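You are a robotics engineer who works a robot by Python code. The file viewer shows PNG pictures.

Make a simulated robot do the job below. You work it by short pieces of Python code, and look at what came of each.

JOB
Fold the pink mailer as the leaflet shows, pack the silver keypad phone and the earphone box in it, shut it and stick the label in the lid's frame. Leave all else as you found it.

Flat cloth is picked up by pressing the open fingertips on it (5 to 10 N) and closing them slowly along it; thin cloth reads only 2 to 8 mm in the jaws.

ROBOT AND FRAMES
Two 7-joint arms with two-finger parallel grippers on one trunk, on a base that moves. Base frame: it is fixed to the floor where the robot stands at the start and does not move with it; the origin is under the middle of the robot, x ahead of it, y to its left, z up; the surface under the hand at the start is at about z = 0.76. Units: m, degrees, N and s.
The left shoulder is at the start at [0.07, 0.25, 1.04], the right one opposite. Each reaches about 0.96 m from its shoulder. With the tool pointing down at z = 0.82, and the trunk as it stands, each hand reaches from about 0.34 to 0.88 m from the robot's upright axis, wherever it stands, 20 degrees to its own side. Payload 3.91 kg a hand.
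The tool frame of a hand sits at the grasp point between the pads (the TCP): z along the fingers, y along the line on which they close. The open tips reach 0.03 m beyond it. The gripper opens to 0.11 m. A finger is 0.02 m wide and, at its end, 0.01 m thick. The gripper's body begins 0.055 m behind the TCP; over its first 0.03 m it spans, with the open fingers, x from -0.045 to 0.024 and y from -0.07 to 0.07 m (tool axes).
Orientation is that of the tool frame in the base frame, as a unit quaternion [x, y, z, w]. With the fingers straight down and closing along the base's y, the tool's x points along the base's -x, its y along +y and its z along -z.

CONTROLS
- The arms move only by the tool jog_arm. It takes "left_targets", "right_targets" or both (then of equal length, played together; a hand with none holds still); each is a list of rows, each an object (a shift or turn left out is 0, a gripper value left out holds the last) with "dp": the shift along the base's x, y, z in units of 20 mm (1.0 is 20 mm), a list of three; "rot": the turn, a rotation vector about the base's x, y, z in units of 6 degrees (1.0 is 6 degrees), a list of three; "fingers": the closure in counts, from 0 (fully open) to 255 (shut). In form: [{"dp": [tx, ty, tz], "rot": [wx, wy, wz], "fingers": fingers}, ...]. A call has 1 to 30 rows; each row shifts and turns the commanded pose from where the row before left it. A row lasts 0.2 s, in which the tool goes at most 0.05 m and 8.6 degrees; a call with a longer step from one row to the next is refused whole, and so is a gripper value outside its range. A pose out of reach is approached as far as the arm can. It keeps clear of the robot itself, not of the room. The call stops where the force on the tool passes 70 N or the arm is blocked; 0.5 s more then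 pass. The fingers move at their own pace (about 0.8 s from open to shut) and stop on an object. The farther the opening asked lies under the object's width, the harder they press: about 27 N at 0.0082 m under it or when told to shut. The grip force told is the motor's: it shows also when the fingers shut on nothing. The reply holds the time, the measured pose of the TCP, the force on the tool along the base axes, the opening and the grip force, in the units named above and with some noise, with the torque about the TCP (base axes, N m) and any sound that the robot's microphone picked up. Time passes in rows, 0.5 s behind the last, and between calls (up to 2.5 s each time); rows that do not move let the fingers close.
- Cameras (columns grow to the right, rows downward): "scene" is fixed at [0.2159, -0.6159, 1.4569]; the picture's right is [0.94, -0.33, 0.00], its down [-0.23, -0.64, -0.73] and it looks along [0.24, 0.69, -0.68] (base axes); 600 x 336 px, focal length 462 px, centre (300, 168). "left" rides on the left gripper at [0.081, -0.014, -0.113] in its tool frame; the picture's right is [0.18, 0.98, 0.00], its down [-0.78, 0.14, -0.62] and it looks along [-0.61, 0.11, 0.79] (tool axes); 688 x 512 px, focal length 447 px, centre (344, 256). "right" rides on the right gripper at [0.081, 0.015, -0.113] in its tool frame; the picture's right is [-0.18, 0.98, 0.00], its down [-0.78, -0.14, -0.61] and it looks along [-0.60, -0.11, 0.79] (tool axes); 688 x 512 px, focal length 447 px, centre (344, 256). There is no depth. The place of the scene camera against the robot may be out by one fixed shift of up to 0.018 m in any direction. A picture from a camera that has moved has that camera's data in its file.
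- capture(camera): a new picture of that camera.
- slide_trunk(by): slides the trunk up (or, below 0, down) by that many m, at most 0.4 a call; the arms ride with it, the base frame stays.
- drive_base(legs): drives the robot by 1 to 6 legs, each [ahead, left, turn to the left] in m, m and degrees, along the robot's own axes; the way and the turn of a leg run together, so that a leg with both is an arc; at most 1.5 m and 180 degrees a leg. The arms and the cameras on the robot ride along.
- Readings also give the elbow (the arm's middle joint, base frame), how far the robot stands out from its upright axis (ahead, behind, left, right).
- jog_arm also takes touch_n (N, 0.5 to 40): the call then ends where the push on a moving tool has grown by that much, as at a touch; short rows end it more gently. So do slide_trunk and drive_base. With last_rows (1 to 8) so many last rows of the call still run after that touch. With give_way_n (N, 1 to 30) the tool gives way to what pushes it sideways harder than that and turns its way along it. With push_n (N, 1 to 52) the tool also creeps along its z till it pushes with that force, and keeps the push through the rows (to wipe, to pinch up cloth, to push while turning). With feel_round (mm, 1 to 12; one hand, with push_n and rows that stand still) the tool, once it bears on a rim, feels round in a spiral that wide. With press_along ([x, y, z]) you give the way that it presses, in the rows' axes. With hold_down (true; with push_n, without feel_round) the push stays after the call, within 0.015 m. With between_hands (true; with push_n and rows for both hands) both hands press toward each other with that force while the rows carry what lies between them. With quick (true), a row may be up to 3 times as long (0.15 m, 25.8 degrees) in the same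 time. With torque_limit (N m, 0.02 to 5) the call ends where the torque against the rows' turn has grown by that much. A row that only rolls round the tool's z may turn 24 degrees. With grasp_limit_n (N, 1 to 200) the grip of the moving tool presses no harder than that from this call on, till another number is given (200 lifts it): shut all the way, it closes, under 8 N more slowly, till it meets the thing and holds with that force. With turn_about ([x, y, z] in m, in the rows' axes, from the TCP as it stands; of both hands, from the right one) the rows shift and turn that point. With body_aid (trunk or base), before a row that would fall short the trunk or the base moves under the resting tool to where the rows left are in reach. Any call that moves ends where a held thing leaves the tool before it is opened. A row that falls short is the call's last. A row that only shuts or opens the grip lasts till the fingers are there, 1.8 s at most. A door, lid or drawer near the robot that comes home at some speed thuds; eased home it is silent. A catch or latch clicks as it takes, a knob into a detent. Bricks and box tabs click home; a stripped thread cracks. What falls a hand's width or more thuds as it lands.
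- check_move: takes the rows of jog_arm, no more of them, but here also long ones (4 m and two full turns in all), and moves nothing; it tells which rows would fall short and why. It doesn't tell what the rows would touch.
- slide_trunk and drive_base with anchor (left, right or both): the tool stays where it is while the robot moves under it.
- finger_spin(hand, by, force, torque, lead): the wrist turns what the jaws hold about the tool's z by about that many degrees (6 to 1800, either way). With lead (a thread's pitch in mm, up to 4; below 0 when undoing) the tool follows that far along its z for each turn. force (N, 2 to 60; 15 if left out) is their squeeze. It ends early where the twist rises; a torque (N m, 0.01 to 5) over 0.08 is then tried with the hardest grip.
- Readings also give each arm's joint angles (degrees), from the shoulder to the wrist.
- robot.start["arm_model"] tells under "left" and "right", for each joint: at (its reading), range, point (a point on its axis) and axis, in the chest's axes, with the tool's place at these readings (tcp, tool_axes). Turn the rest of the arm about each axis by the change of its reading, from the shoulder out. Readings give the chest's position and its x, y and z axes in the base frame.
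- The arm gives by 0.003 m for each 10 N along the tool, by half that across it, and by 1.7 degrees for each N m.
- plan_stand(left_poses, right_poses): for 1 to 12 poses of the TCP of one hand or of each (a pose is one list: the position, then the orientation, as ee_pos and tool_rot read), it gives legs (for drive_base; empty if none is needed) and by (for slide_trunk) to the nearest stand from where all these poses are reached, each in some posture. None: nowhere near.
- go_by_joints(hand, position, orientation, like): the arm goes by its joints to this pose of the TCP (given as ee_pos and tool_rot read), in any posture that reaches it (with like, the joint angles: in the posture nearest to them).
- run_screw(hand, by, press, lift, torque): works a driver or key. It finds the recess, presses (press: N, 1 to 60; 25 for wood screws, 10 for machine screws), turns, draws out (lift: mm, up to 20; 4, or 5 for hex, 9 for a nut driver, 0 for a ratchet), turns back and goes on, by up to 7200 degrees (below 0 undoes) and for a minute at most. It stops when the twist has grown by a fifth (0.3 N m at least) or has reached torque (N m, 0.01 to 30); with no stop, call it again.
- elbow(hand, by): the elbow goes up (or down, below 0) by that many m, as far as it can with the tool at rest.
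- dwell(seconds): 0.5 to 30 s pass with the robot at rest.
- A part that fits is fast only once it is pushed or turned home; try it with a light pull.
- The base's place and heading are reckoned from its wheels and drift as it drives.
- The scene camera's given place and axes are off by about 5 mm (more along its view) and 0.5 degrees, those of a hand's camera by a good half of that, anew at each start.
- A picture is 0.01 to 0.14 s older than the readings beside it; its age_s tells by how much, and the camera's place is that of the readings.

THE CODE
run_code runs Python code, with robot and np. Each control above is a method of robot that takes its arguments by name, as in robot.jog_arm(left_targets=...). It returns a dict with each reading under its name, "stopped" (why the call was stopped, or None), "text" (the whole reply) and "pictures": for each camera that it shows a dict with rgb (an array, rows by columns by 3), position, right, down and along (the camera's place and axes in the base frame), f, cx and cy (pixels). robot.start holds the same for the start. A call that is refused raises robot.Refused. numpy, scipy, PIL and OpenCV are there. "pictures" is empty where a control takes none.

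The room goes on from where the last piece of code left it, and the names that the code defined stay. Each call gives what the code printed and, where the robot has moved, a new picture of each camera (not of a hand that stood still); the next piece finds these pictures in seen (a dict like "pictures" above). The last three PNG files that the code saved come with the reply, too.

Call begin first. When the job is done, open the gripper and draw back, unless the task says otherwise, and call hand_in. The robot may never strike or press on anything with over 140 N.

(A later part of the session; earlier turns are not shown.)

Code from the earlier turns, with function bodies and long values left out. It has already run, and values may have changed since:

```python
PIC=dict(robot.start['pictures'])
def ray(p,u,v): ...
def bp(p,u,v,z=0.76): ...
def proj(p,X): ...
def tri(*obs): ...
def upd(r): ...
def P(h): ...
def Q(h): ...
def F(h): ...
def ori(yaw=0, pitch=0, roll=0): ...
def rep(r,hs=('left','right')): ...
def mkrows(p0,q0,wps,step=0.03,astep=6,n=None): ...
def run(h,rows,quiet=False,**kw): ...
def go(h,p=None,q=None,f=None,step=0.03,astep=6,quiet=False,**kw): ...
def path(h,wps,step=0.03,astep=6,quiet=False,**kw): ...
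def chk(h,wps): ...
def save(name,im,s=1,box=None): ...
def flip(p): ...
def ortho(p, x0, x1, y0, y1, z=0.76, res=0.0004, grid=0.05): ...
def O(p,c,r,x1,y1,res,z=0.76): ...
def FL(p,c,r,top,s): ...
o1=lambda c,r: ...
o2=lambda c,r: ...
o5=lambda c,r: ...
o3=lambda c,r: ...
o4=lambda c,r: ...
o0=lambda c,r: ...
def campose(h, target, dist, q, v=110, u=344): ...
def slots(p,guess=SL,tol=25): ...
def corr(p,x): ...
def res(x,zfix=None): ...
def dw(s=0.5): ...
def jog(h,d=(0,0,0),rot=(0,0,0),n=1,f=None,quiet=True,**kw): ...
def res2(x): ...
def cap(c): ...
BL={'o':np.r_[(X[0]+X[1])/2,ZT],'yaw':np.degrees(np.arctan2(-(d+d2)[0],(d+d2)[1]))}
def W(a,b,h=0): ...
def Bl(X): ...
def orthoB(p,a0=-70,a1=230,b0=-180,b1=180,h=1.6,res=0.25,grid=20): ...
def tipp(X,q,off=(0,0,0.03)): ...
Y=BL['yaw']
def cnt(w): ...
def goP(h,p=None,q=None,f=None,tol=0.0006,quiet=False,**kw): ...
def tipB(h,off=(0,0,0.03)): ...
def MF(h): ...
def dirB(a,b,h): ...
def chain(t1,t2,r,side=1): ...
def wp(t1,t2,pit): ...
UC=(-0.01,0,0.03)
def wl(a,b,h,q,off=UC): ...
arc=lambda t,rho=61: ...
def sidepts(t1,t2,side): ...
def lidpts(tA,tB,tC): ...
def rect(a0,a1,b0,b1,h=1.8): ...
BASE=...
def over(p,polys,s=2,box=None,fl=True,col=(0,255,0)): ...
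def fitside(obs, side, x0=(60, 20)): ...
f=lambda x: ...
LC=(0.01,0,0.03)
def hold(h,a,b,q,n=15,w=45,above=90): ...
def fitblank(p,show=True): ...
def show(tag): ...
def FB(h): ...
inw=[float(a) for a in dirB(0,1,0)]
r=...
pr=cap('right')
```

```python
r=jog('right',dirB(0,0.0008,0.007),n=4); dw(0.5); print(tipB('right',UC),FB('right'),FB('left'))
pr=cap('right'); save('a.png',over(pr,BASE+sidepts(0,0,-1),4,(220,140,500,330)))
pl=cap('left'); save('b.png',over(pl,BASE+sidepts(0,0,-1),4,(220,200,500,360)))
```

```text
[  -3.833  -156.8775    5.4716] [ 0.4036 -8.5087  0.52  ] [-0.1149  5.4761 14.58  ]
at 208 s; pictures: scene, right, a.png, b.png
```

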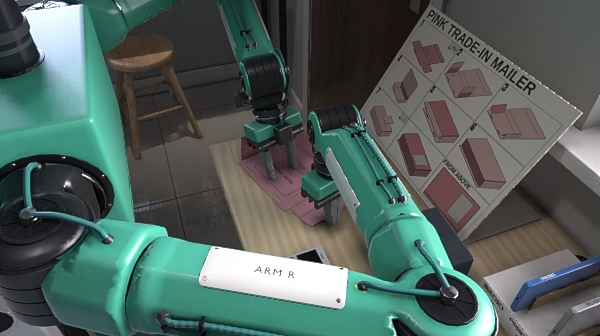

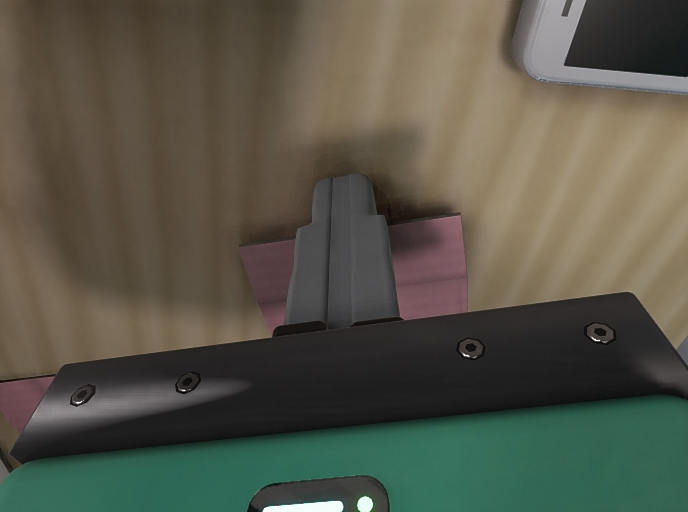

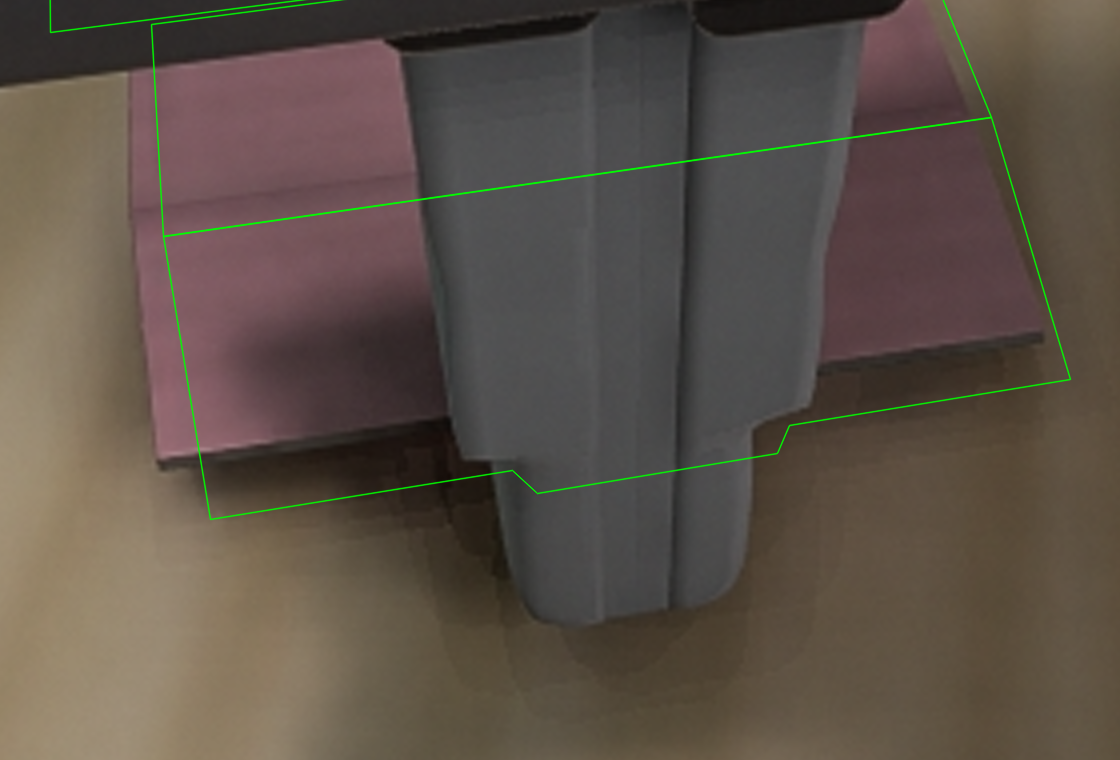

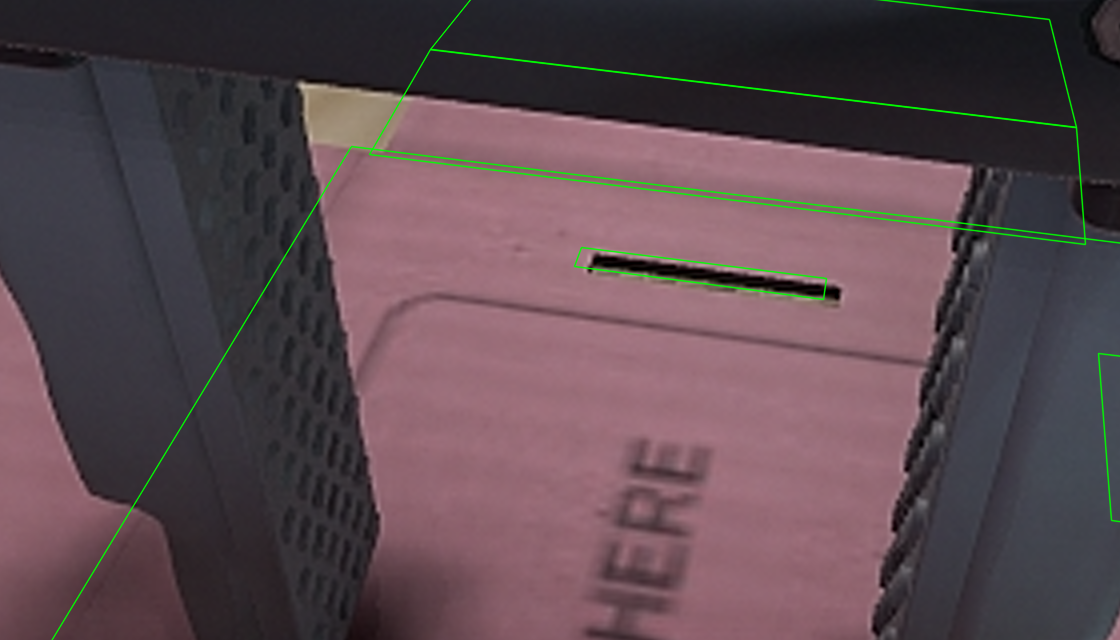

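```python
for db,dh in((1.4,7),(2.3,7)):
    r=jog('right',dirB(0,db/1000,dh/1000),n=4); dw(0.5); print(tipB('right',UC),FB('right'),FB('left'))
pr=cap('right'); save('a.png',over(pr,BASE+sidepts(10,10,-1),4,(220,140,500,330)))
sc=cap('scene'); save('c.png',over(sc,BASE+sidepts(10,10,-1),8,(260,160,370,240),False))
```

```text
[  -4.7505 -154.1844   13.6756] [-1.4316 -8.6979  2.51  ] [-0.4601  5.5131 14.28  ]
[  -4.0505 -150.8862   22.0489] [ 0.7569 -2.7836  0.6   ] [-0.8843  4.746  14.82  ]
at 211 s; pictures: scene, right, a.png, c.png
```

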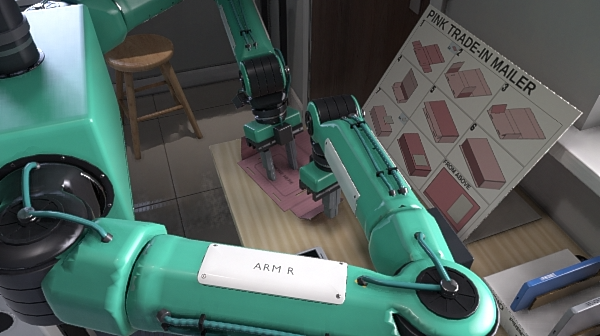

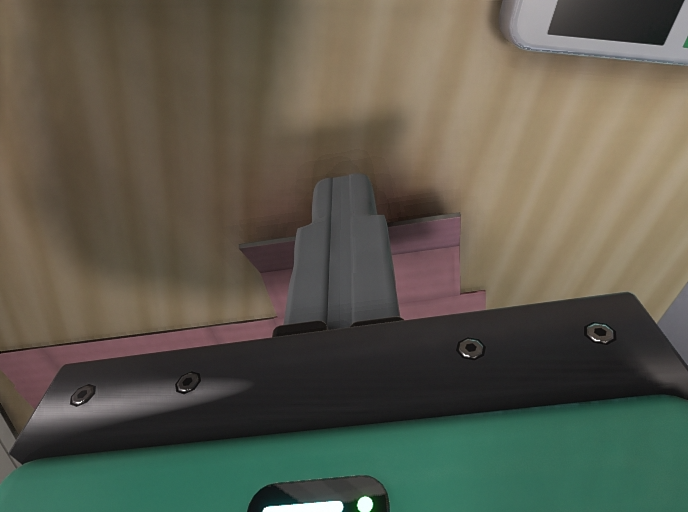

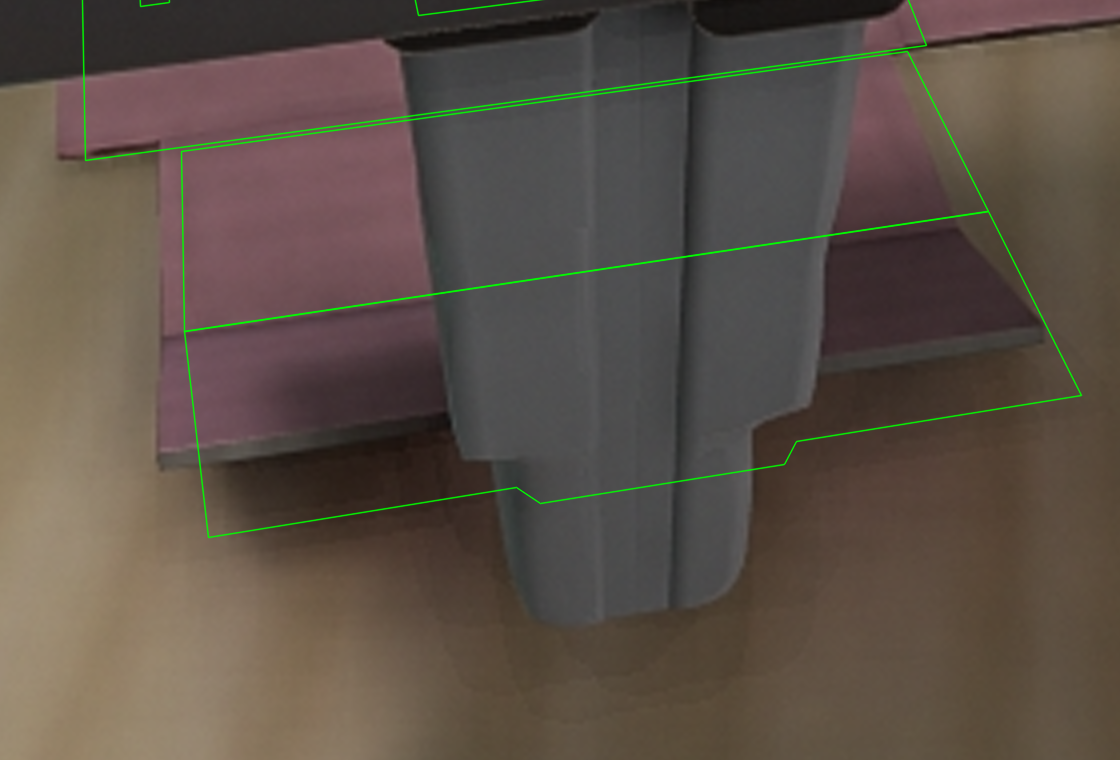

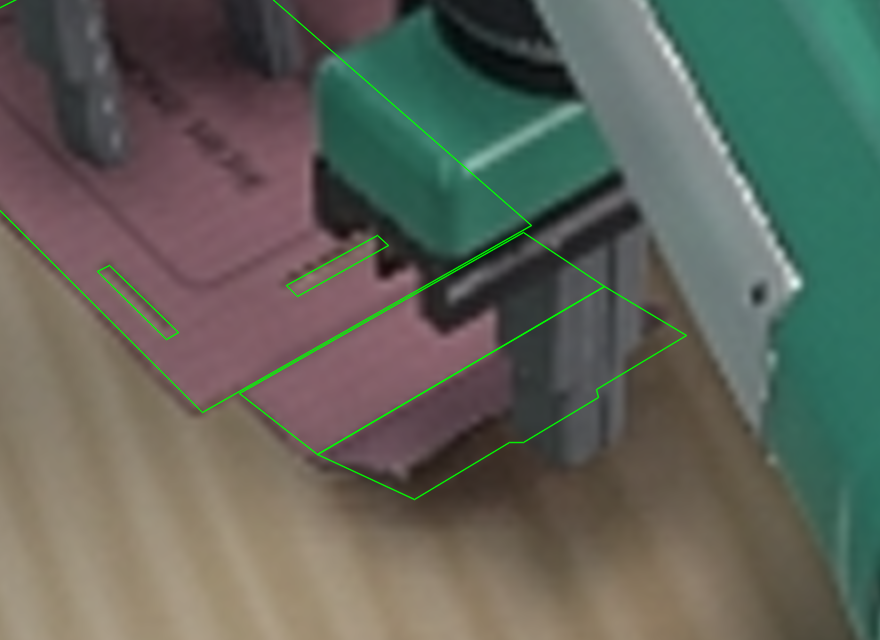

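```python
A=-4
r=path('right',[wl(A,-146.5,31,ori(Y+90,0)),wl(A,-140.5,39.5,ori(Y+90,3)),wl(A,-133,47,ori(Y+90,8)),wl(A,-125,52,ori(Y+90,15))],step=0.003,astep=3); dw(); print(tipB('right',UC),FB('right'))
pr=cap('right'); save('a.png',over(pr,BASE+sidepts(30,45,-1),3,(150,100,550,330)))
r=path('right',[wl(A,-115,52,ori(Y+90,25)),wl(A,-105,50,ori(Y+90,30))],step=0.003,astep=3,touch_n=5); dw(); print(tipB('right',UC),FB('right'))
pr=cap('right'); save('b.png',over(pr,BASE+sidepts(50,40,-1),3,(150,60,550,330)))
```

```text
t=213.9 stop=None
 r p=[ 0.469  -0.0699  0.8366] z=[-0.071  0.25  -0.966] F=[0.0, -0.9, 0.2] T=[-0.03, -0.01, -0.02] w=0.0000 g=21.4
[  -4.0053 -124.7362   50.6258] [ 0.1233 -0.533   0.36  ]
t=216.6 stop=None
 r p=[ 0.4672 -0.0576  0.8297] z=[-0.159  0.474 -0.866] F=[1.6, -1.0, -0.4] T=[-0.01, -0.05, 0.0] w=0.0000 g=21.6
[  -2.6966 -106.2651   49.1174] [ 0.1892 -0.4911 -0.04  ]
at 217 s; pictures: scene, right, a.png, b.png
```

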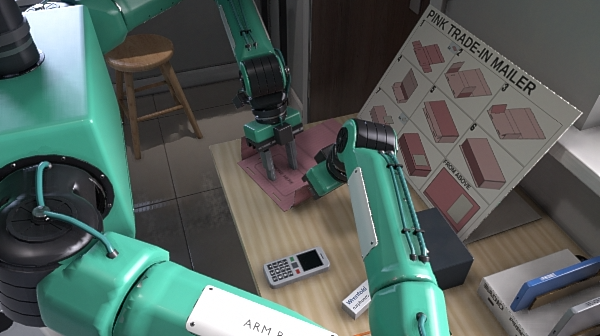

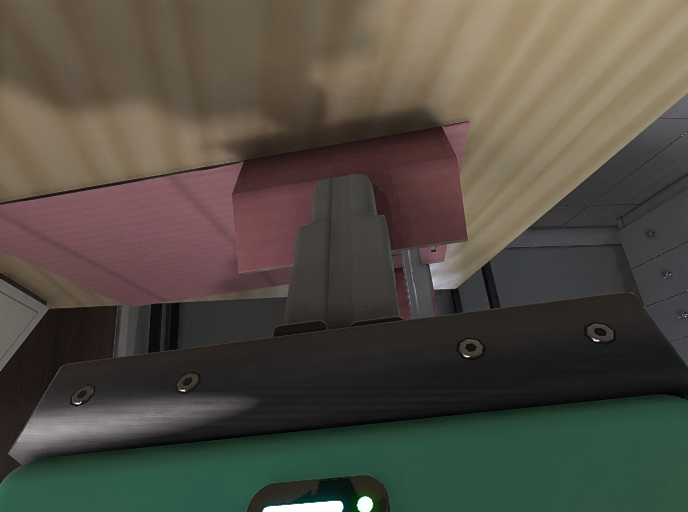

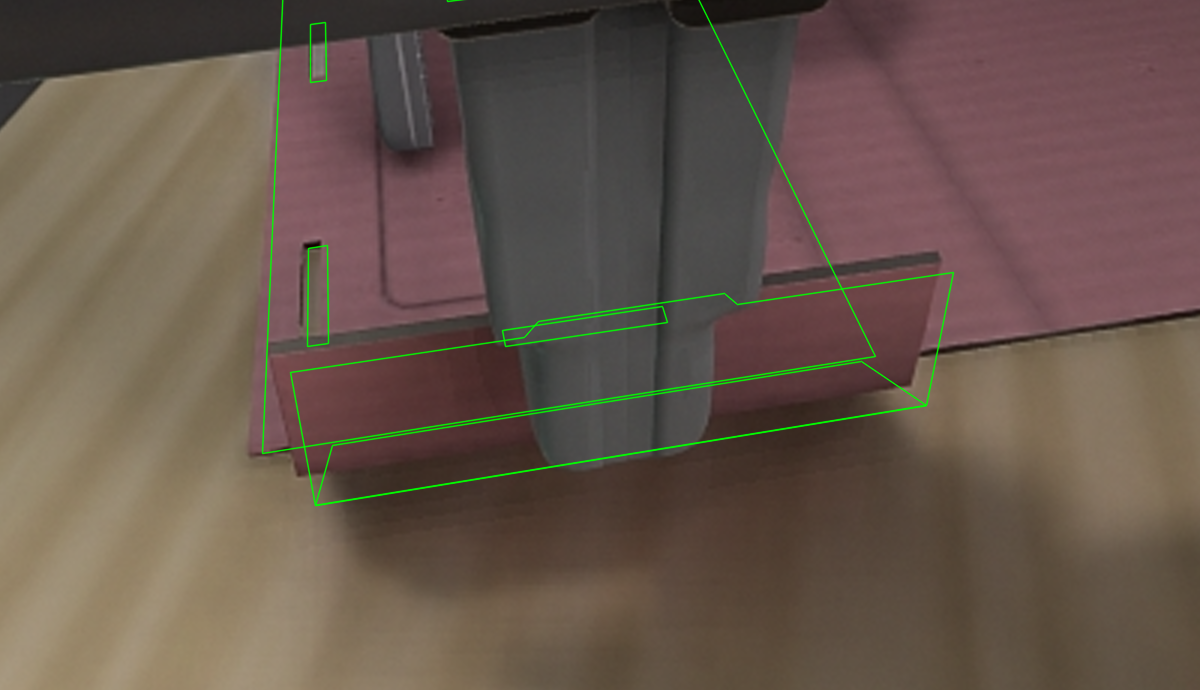

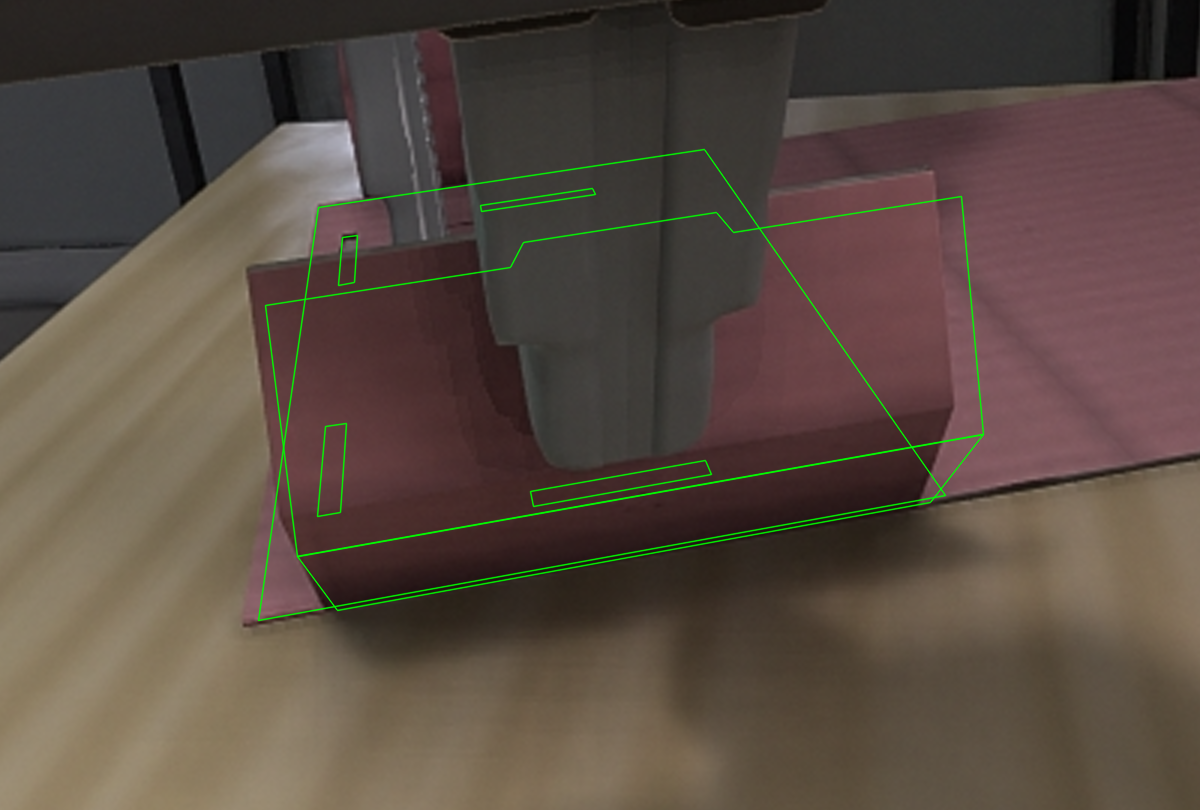

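```python
qr30=ori(Y+90,30)
arcR=lambda t,rho:(-arc(t,rho)[0],arc(t,rho)[1])
r=path('right',[wl(-2,*arcR(t,51),qr30) for t in (80,90,100,110,120,130,139)],step=0.005)
r=dw(1); rep(r); print(tipB('right',UC),FB('right'))
pr=cap('right'); save('a.png',over(pr,BASE+sidepts(128,30,-1),1.6))
r=path('right',[wl(-2,*arcR(t,51),qr30) for t in (120,105,90)]+[wl(-2,-125,60,qr30),wl(-2,-135,100,ori(Y+90,5))+(0,)],step=0.006)
r=dw(1)
pr=cap('right'); save('b.png',over(pr,BASE+sidepts(95,10,-1),1.6))
sc=cap('scene'); save('c.png',over(sc,BASE+sidepts(95,10,-1),6,(220,110,370,240),False))
```

```text
t=220.4 stop=None
 r p=[ 0.4481 -0.0029  0.8159] z=[-0.149  0.474 -0.868] F=[0.4, 0.0, 2.2] T=[0.0, 0.0, 0.0] w=0.0000 g=21.5
t=221.5 stop=None
 l p=[0.4281 0.0719 0.7927] z=[ 0.08  -0.243 -0.967] F=[-1.3, 2.9, 14.1] T=[0.11, 0.1, -0.01] w=0.0454 g=0.2
 r p=[ 0.4481 -0.0029  0.8159] z=[-0.15   0.472 -0.869] F=[-0.2, 0.4, 2.7] T=[0.01, 0.01, -0.03] w=0.0000 g=20.8
[ -3.9658 -48.5436  35.2015] [-0.2129  0.3517  1.97  ]
t=226.9 stop=None
 r p=[ 0.4739 -0.0748  0.8878] z=[-0.027  0.089 -0.996] F=[0.8, -1.3, -0.6] T=[0.01, -0.02, 0.01] w=0.1102 g=0.1
at 228 s; pictures: scene, right, a.png, b.png, c.png
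```

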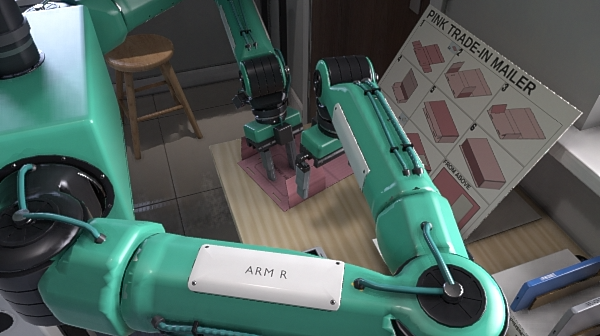

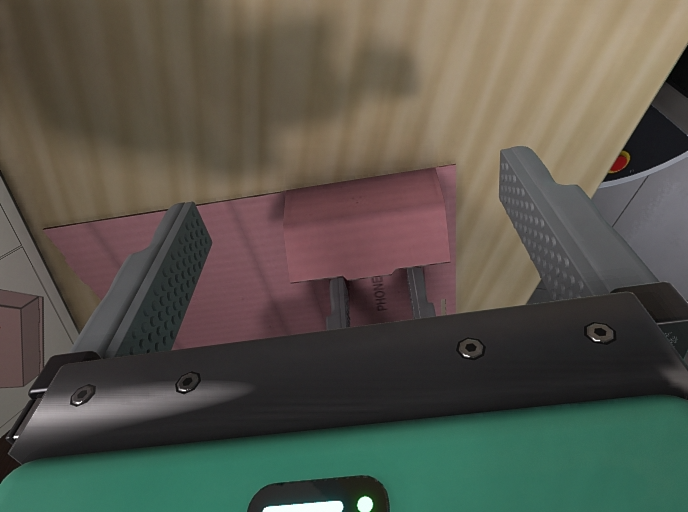

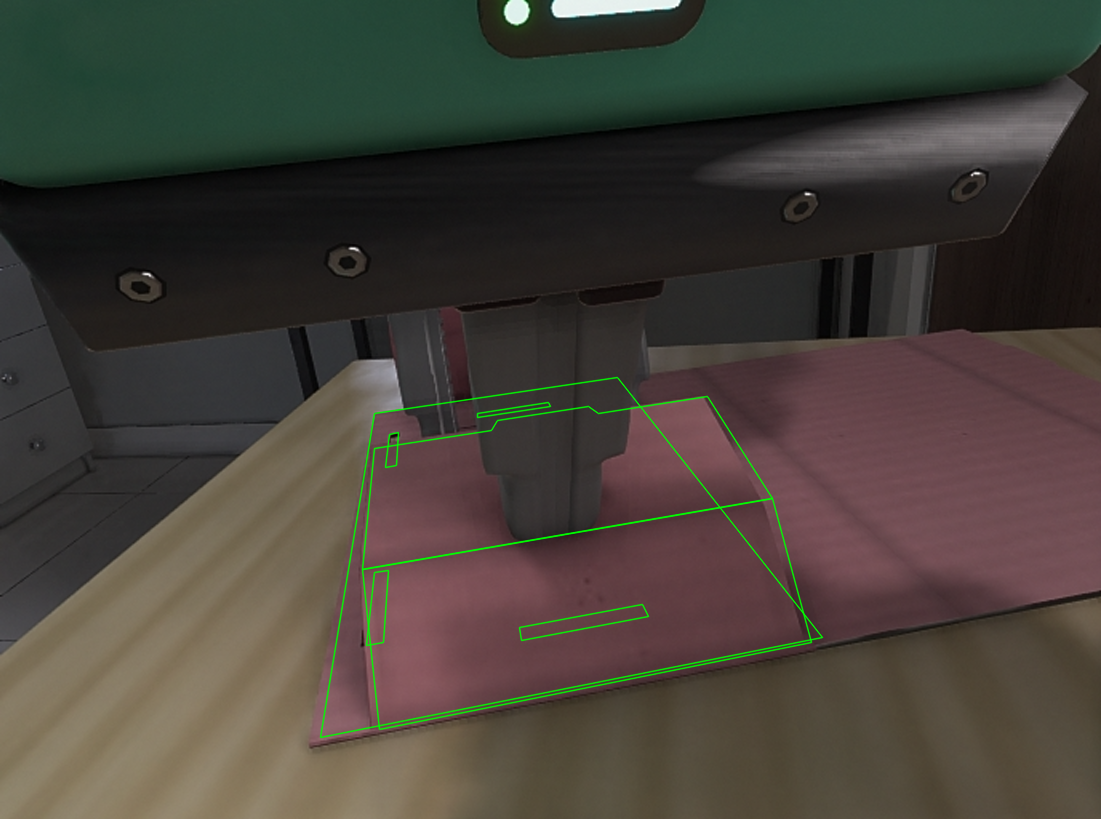

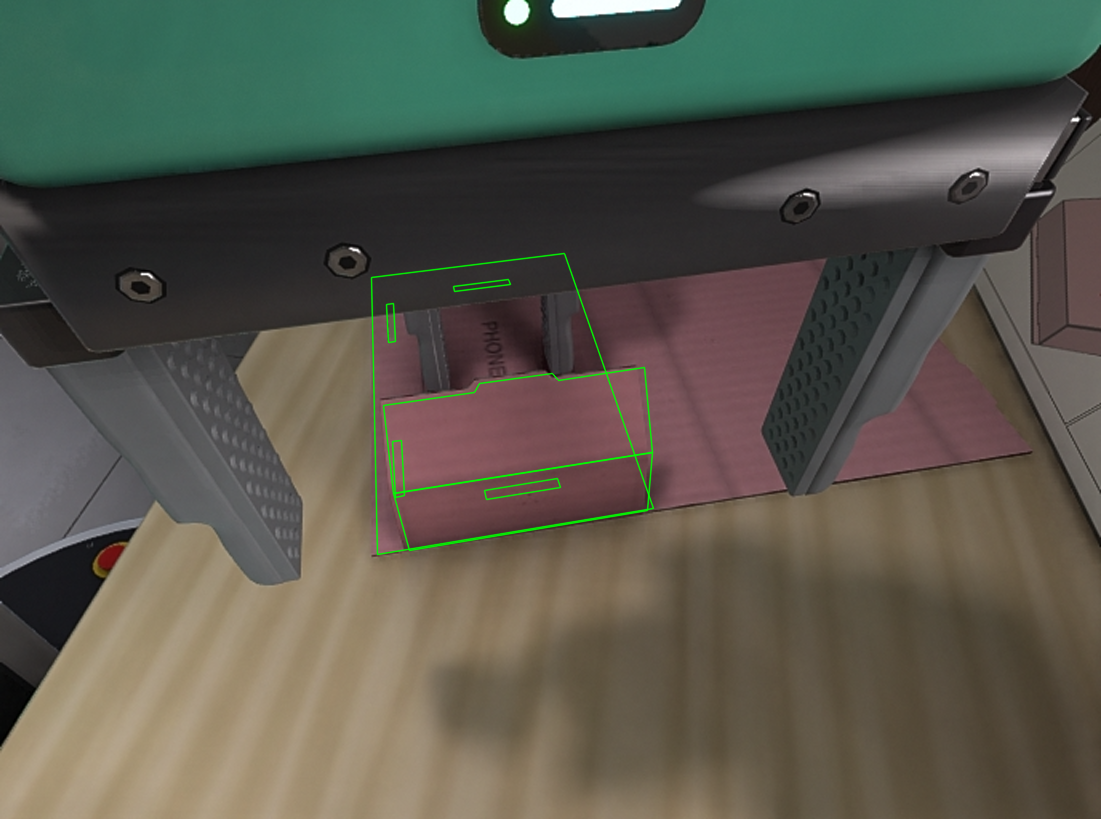

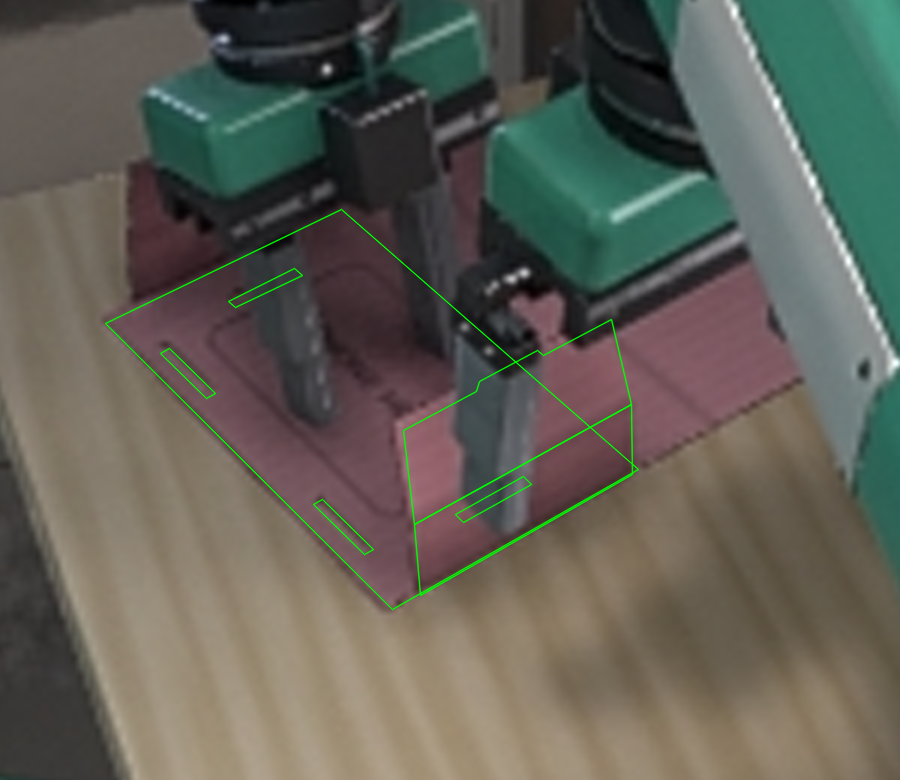

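```python
BL['o']=W(-1.5,0.5,0)
pr=PIC['right']; sc=PIC['scene']
UV=lambda p,c,r,s:(688-c/s,512-r/s)
print(fitside([(pr,'en',*UV(pr,380,399,1.6)),(pr,'ef',*UV(pr,641,367,1.6)),(sc,'en',220+396/6,110+421/6)],-1,(95,10)))
def tuckpath(h,side,t1s,t2s,A=0):
    yaw=BL['yaw']-90*side
    EC=(-0.001,0,0.03)
    w1=[]
    for t1,t2,pit in ((t1s-3,30,10),(90,42,11),(91,55,13),(92,68,16)):
        b,hh=chain(t1,t2,38.5,side); w1.append(wl(A,b,hh,ori(yaw,pit),EC))
    w2=[]
    for ph,pit in ((170,18),(180,20),(190,20),(200,20),(210,20),(220,20),(230,20)):
        b,hh=chain(93,ph-93,27,1); n=np.radians(ph-90)
        w2.append(wl(A,side*(b+np.cos(n)),hh+np.sin(n),ori(yaw,pit),LC))
    return w1,w2,EC
w1,w2,EC=tuckpath('right',-1,95,13)
for w in w1+w2: print(np.round(Bl(w[0]+w[1].apply(EC)),1),np.round(Bl(w[0]+w[1].apply(LC)),1))
chk('right',[wl(0,-74,85,ori(Y+90,10),EC)]+w1+w2)
```

```text
(array([101.885 ,  -0.0014]), array([ 0.6648, -1.8211,  1.4486,  1.4765, -0.2274,  1.1805]))
[  0.  -67.   65.6] [ -0.  -77.8  63.7]
[  0.  -62.7  61.6] [  0.  -73.5  59.5]
[ -0.  -56.   54.5] [ -0.  -66.7  52. ]
[ -0.  -51.2  46.1] [ -0.  -61.8  43.1]
[  0.  -49.9  42. ] [  0.  -60.4  38.6]
[  0.  -49.5  37.7] [  0.  -59.8  34. ]
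[  0.  -49.7  33. ] [ -0.  -60.1  29.3]
[  0.  -50.8  28.4] [ -0.  -61.1  24.7]
[  0.  -52.6  24.1] [ -0.  -62.9  20.3]
[  0.  -55.2  20.1] [  0.  -65.5  16.4]
[  0.  -58.4  16.7] [  0.  -68.7  12.9]
every row is in reach
at 228 s; pictures: scene
```

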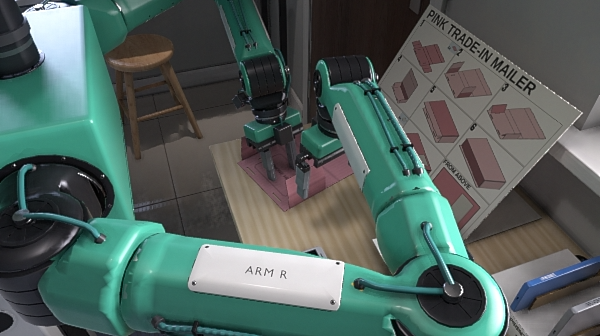

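```python
goP('right',*wl(0,-76,80,ori(Y+90,10),EC),f=255)
r=path('right',[wl(0,-74.5,71,ori(Y+90,10),EC),w1[0],w1[1]],step=0.002,astep=2); dw(); print(tipB('right',EC),FB('right'))
pr=cap('right'); save('a.png',over(pr,BASE+sidepts(90,42,-1),3,(150,60,550,330)))
sc=cap('scene'); save('c.png',over(sc,BASE+sidepts(90,42,-1),8,(250,140,350,230),False))
```

```text
t=231.5 stop=None
 r p=[ 0.4519 -0.0104  0.8697] z=[-0.055  0.165 -0.985] F=[0.0, 0.6, -0.3] T=[-0.02, 0.04, 0.01] w=0.0004 g=21.2
   err mm [-1.5  0.9  0.7] tipB [ -1.3 -75.7  80.6]
t=234.6 stop=None
 r p=[0.451  0.0026 0.8513] z=[-0.059  0.182 -0.982] F=[-0.1, 0.9, 3.1] T=[0.04, 0.06, 0.03] w=0.0004 g=20.8
[  1.5448 -62.2591  61.4448] [-0.1338  1.1559  2.27  ]
at 235 s; pictures: scene, right, a.png, c.png
```

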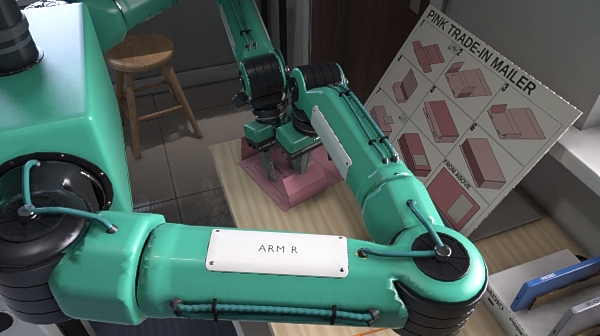

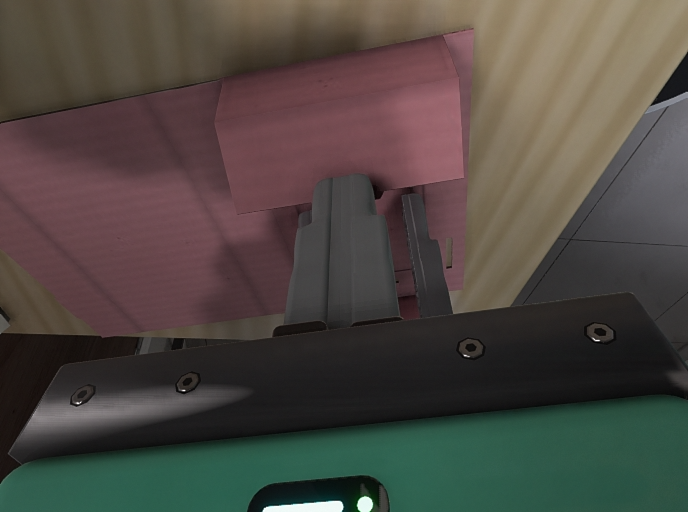

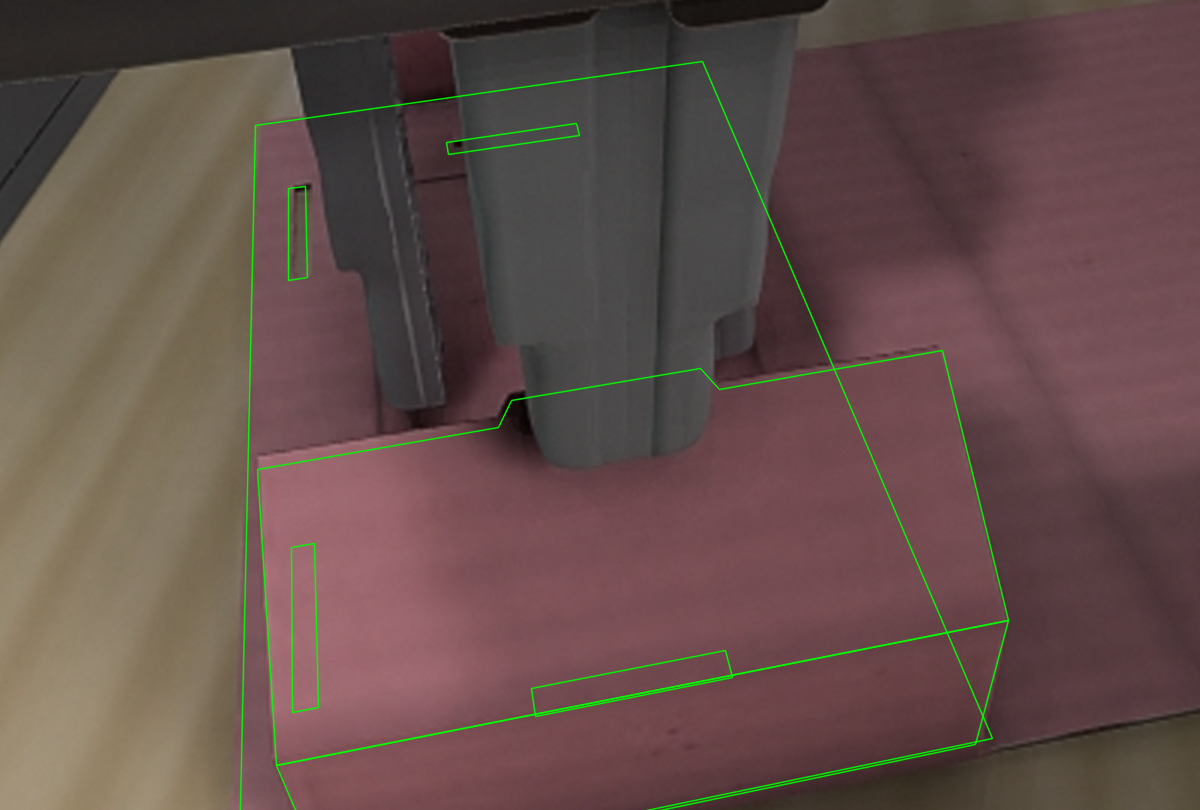

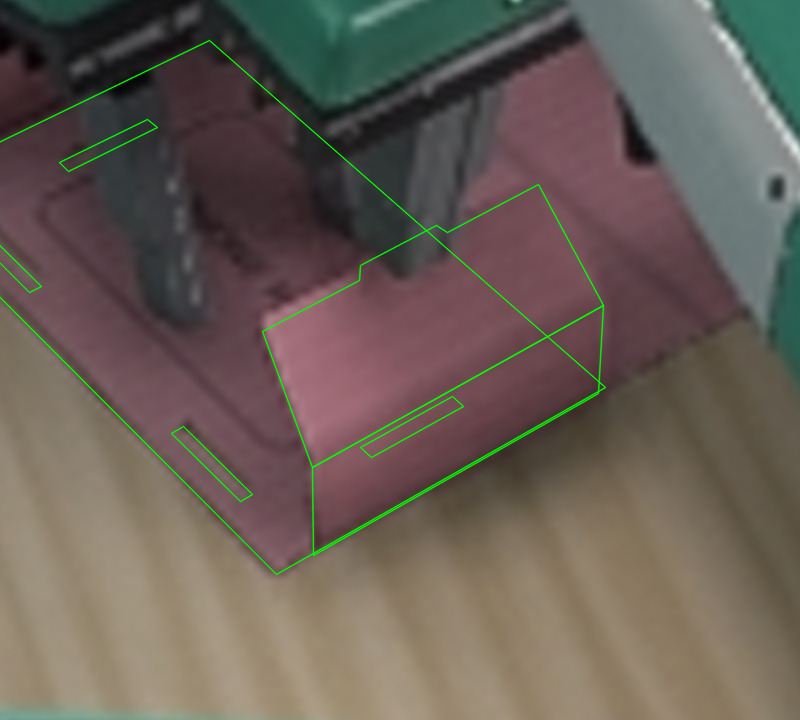

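```python
r=path('right',w1[2:]+w2[:4],step=0.003,astep=2); dw(); print(tipB('right',LC),FB('right'))
pr=cap('right'); save('a.png',over(pr,BASE+sidepts(93,107,-1),3,(150,30,550,330)))
sc=cap('scene'); save('c.png',over(sc,BASE+sidepts(93,107,-1),8,(250,140,350,230),False))
```

```text
t=238.6 stop=None
 r p=[0.4456 0.0079 0.8183] z=[-0.102  0.331 -0.938] F=[1.5, 0.1, 1.8] T=[-0.02, 0.04, 0.02] w=0.0004 g=21.1
[ -1.3239 -61.3352  27.4905] [ 0.3642 -0.0432  1.57  ]
at 239 s; pictures: scene, right, a.png, c.png
```

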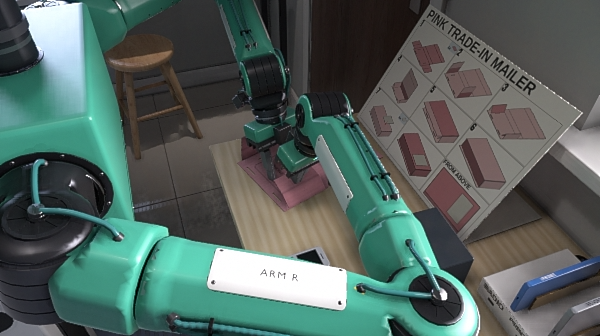

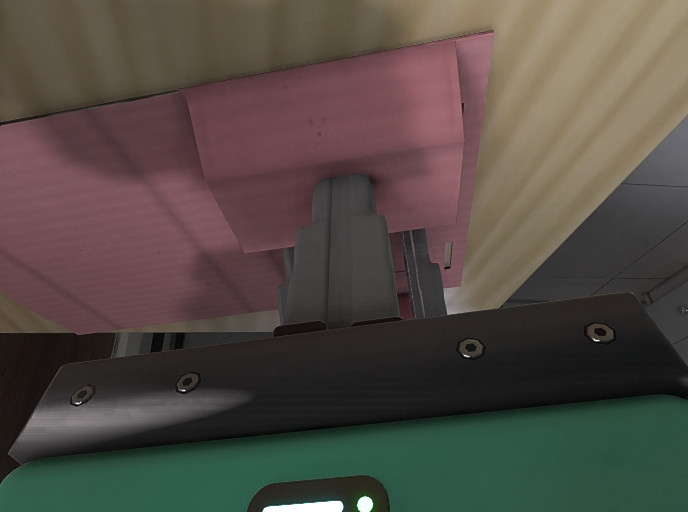

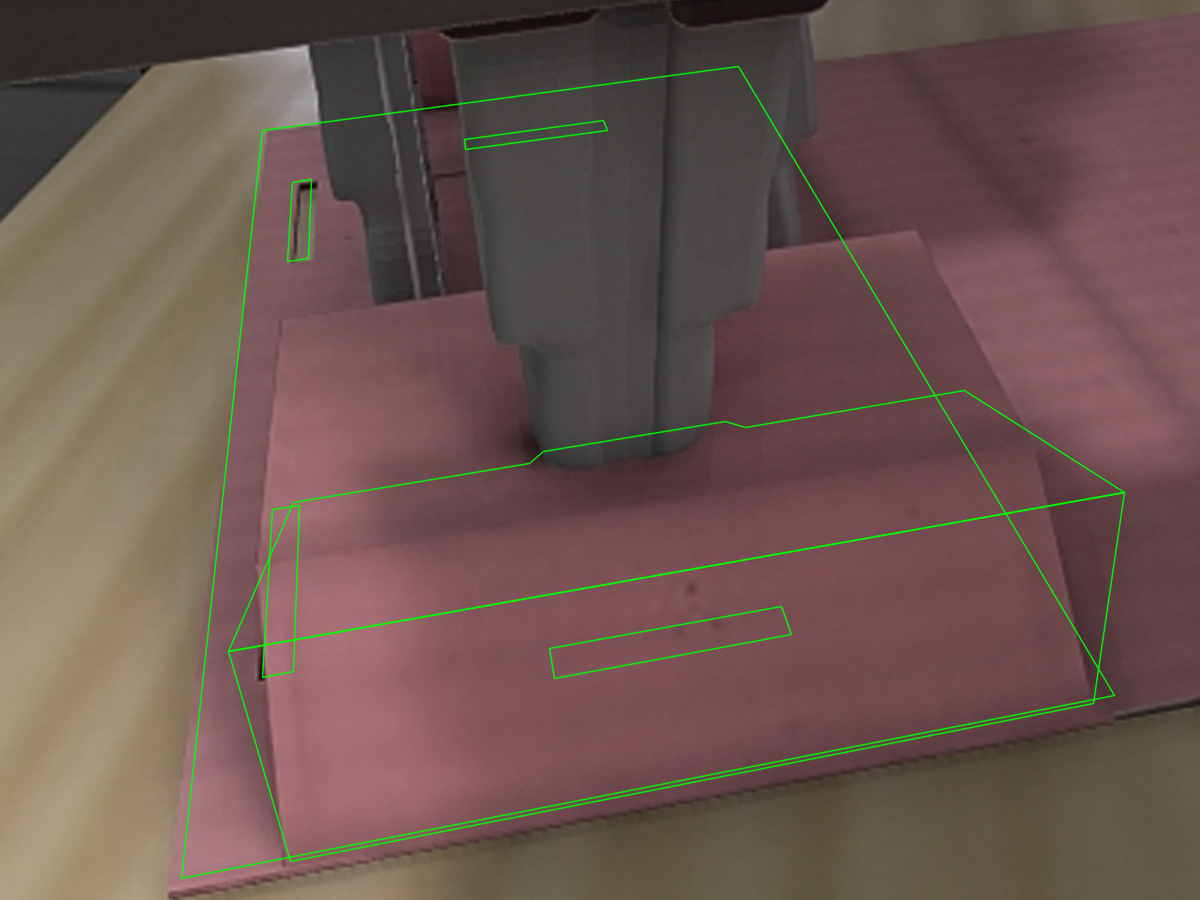

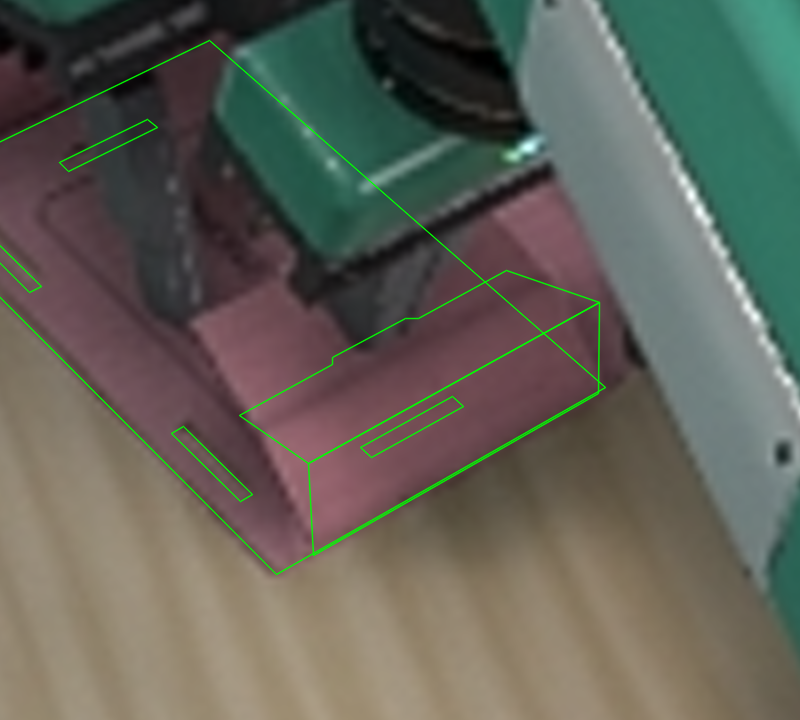

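```python
r=path('right',[wl(0,-70,45,ori(Y+90,20),LC),wl(0,-100,75,ori(Y+90,20),LC),wl(0,-125,100,ori(Y+90,10),LC)],step=0.008,quiet=True)
jog('left',(0,0,0.012),n=2)
hold('left',0,38,ori(Y-90,11),above=14)
pr=cap('right'); save('a.png',over(pr,BASE+sidepts(100,25,-1),3,(150,100,550,350)))
sc=cap('scene'); save('c.png',over(sc,BASE+sidepts(100,25,-1),8,(230,120,350,230),False))
```

```text
t=245.9 stop=stopped in row 5 (left hand): the force on the tool changed by as much as was asked; the commanded pose now lies on the row's line, as far along as the tool got
 l p=[0.4197 0.0988 0.7937] z=[ 0.056 -0.176 -0.983] F=[-0.1, 0.7, -0.4] T=[0.03, 0.0, 0.0] w=0.0450 g=0.2
[ 1.41   37.0595  2.2585] [ 2.23  1.52 13.77]
at 247 s; pictures: scene, right, left, a.png, c.png
```

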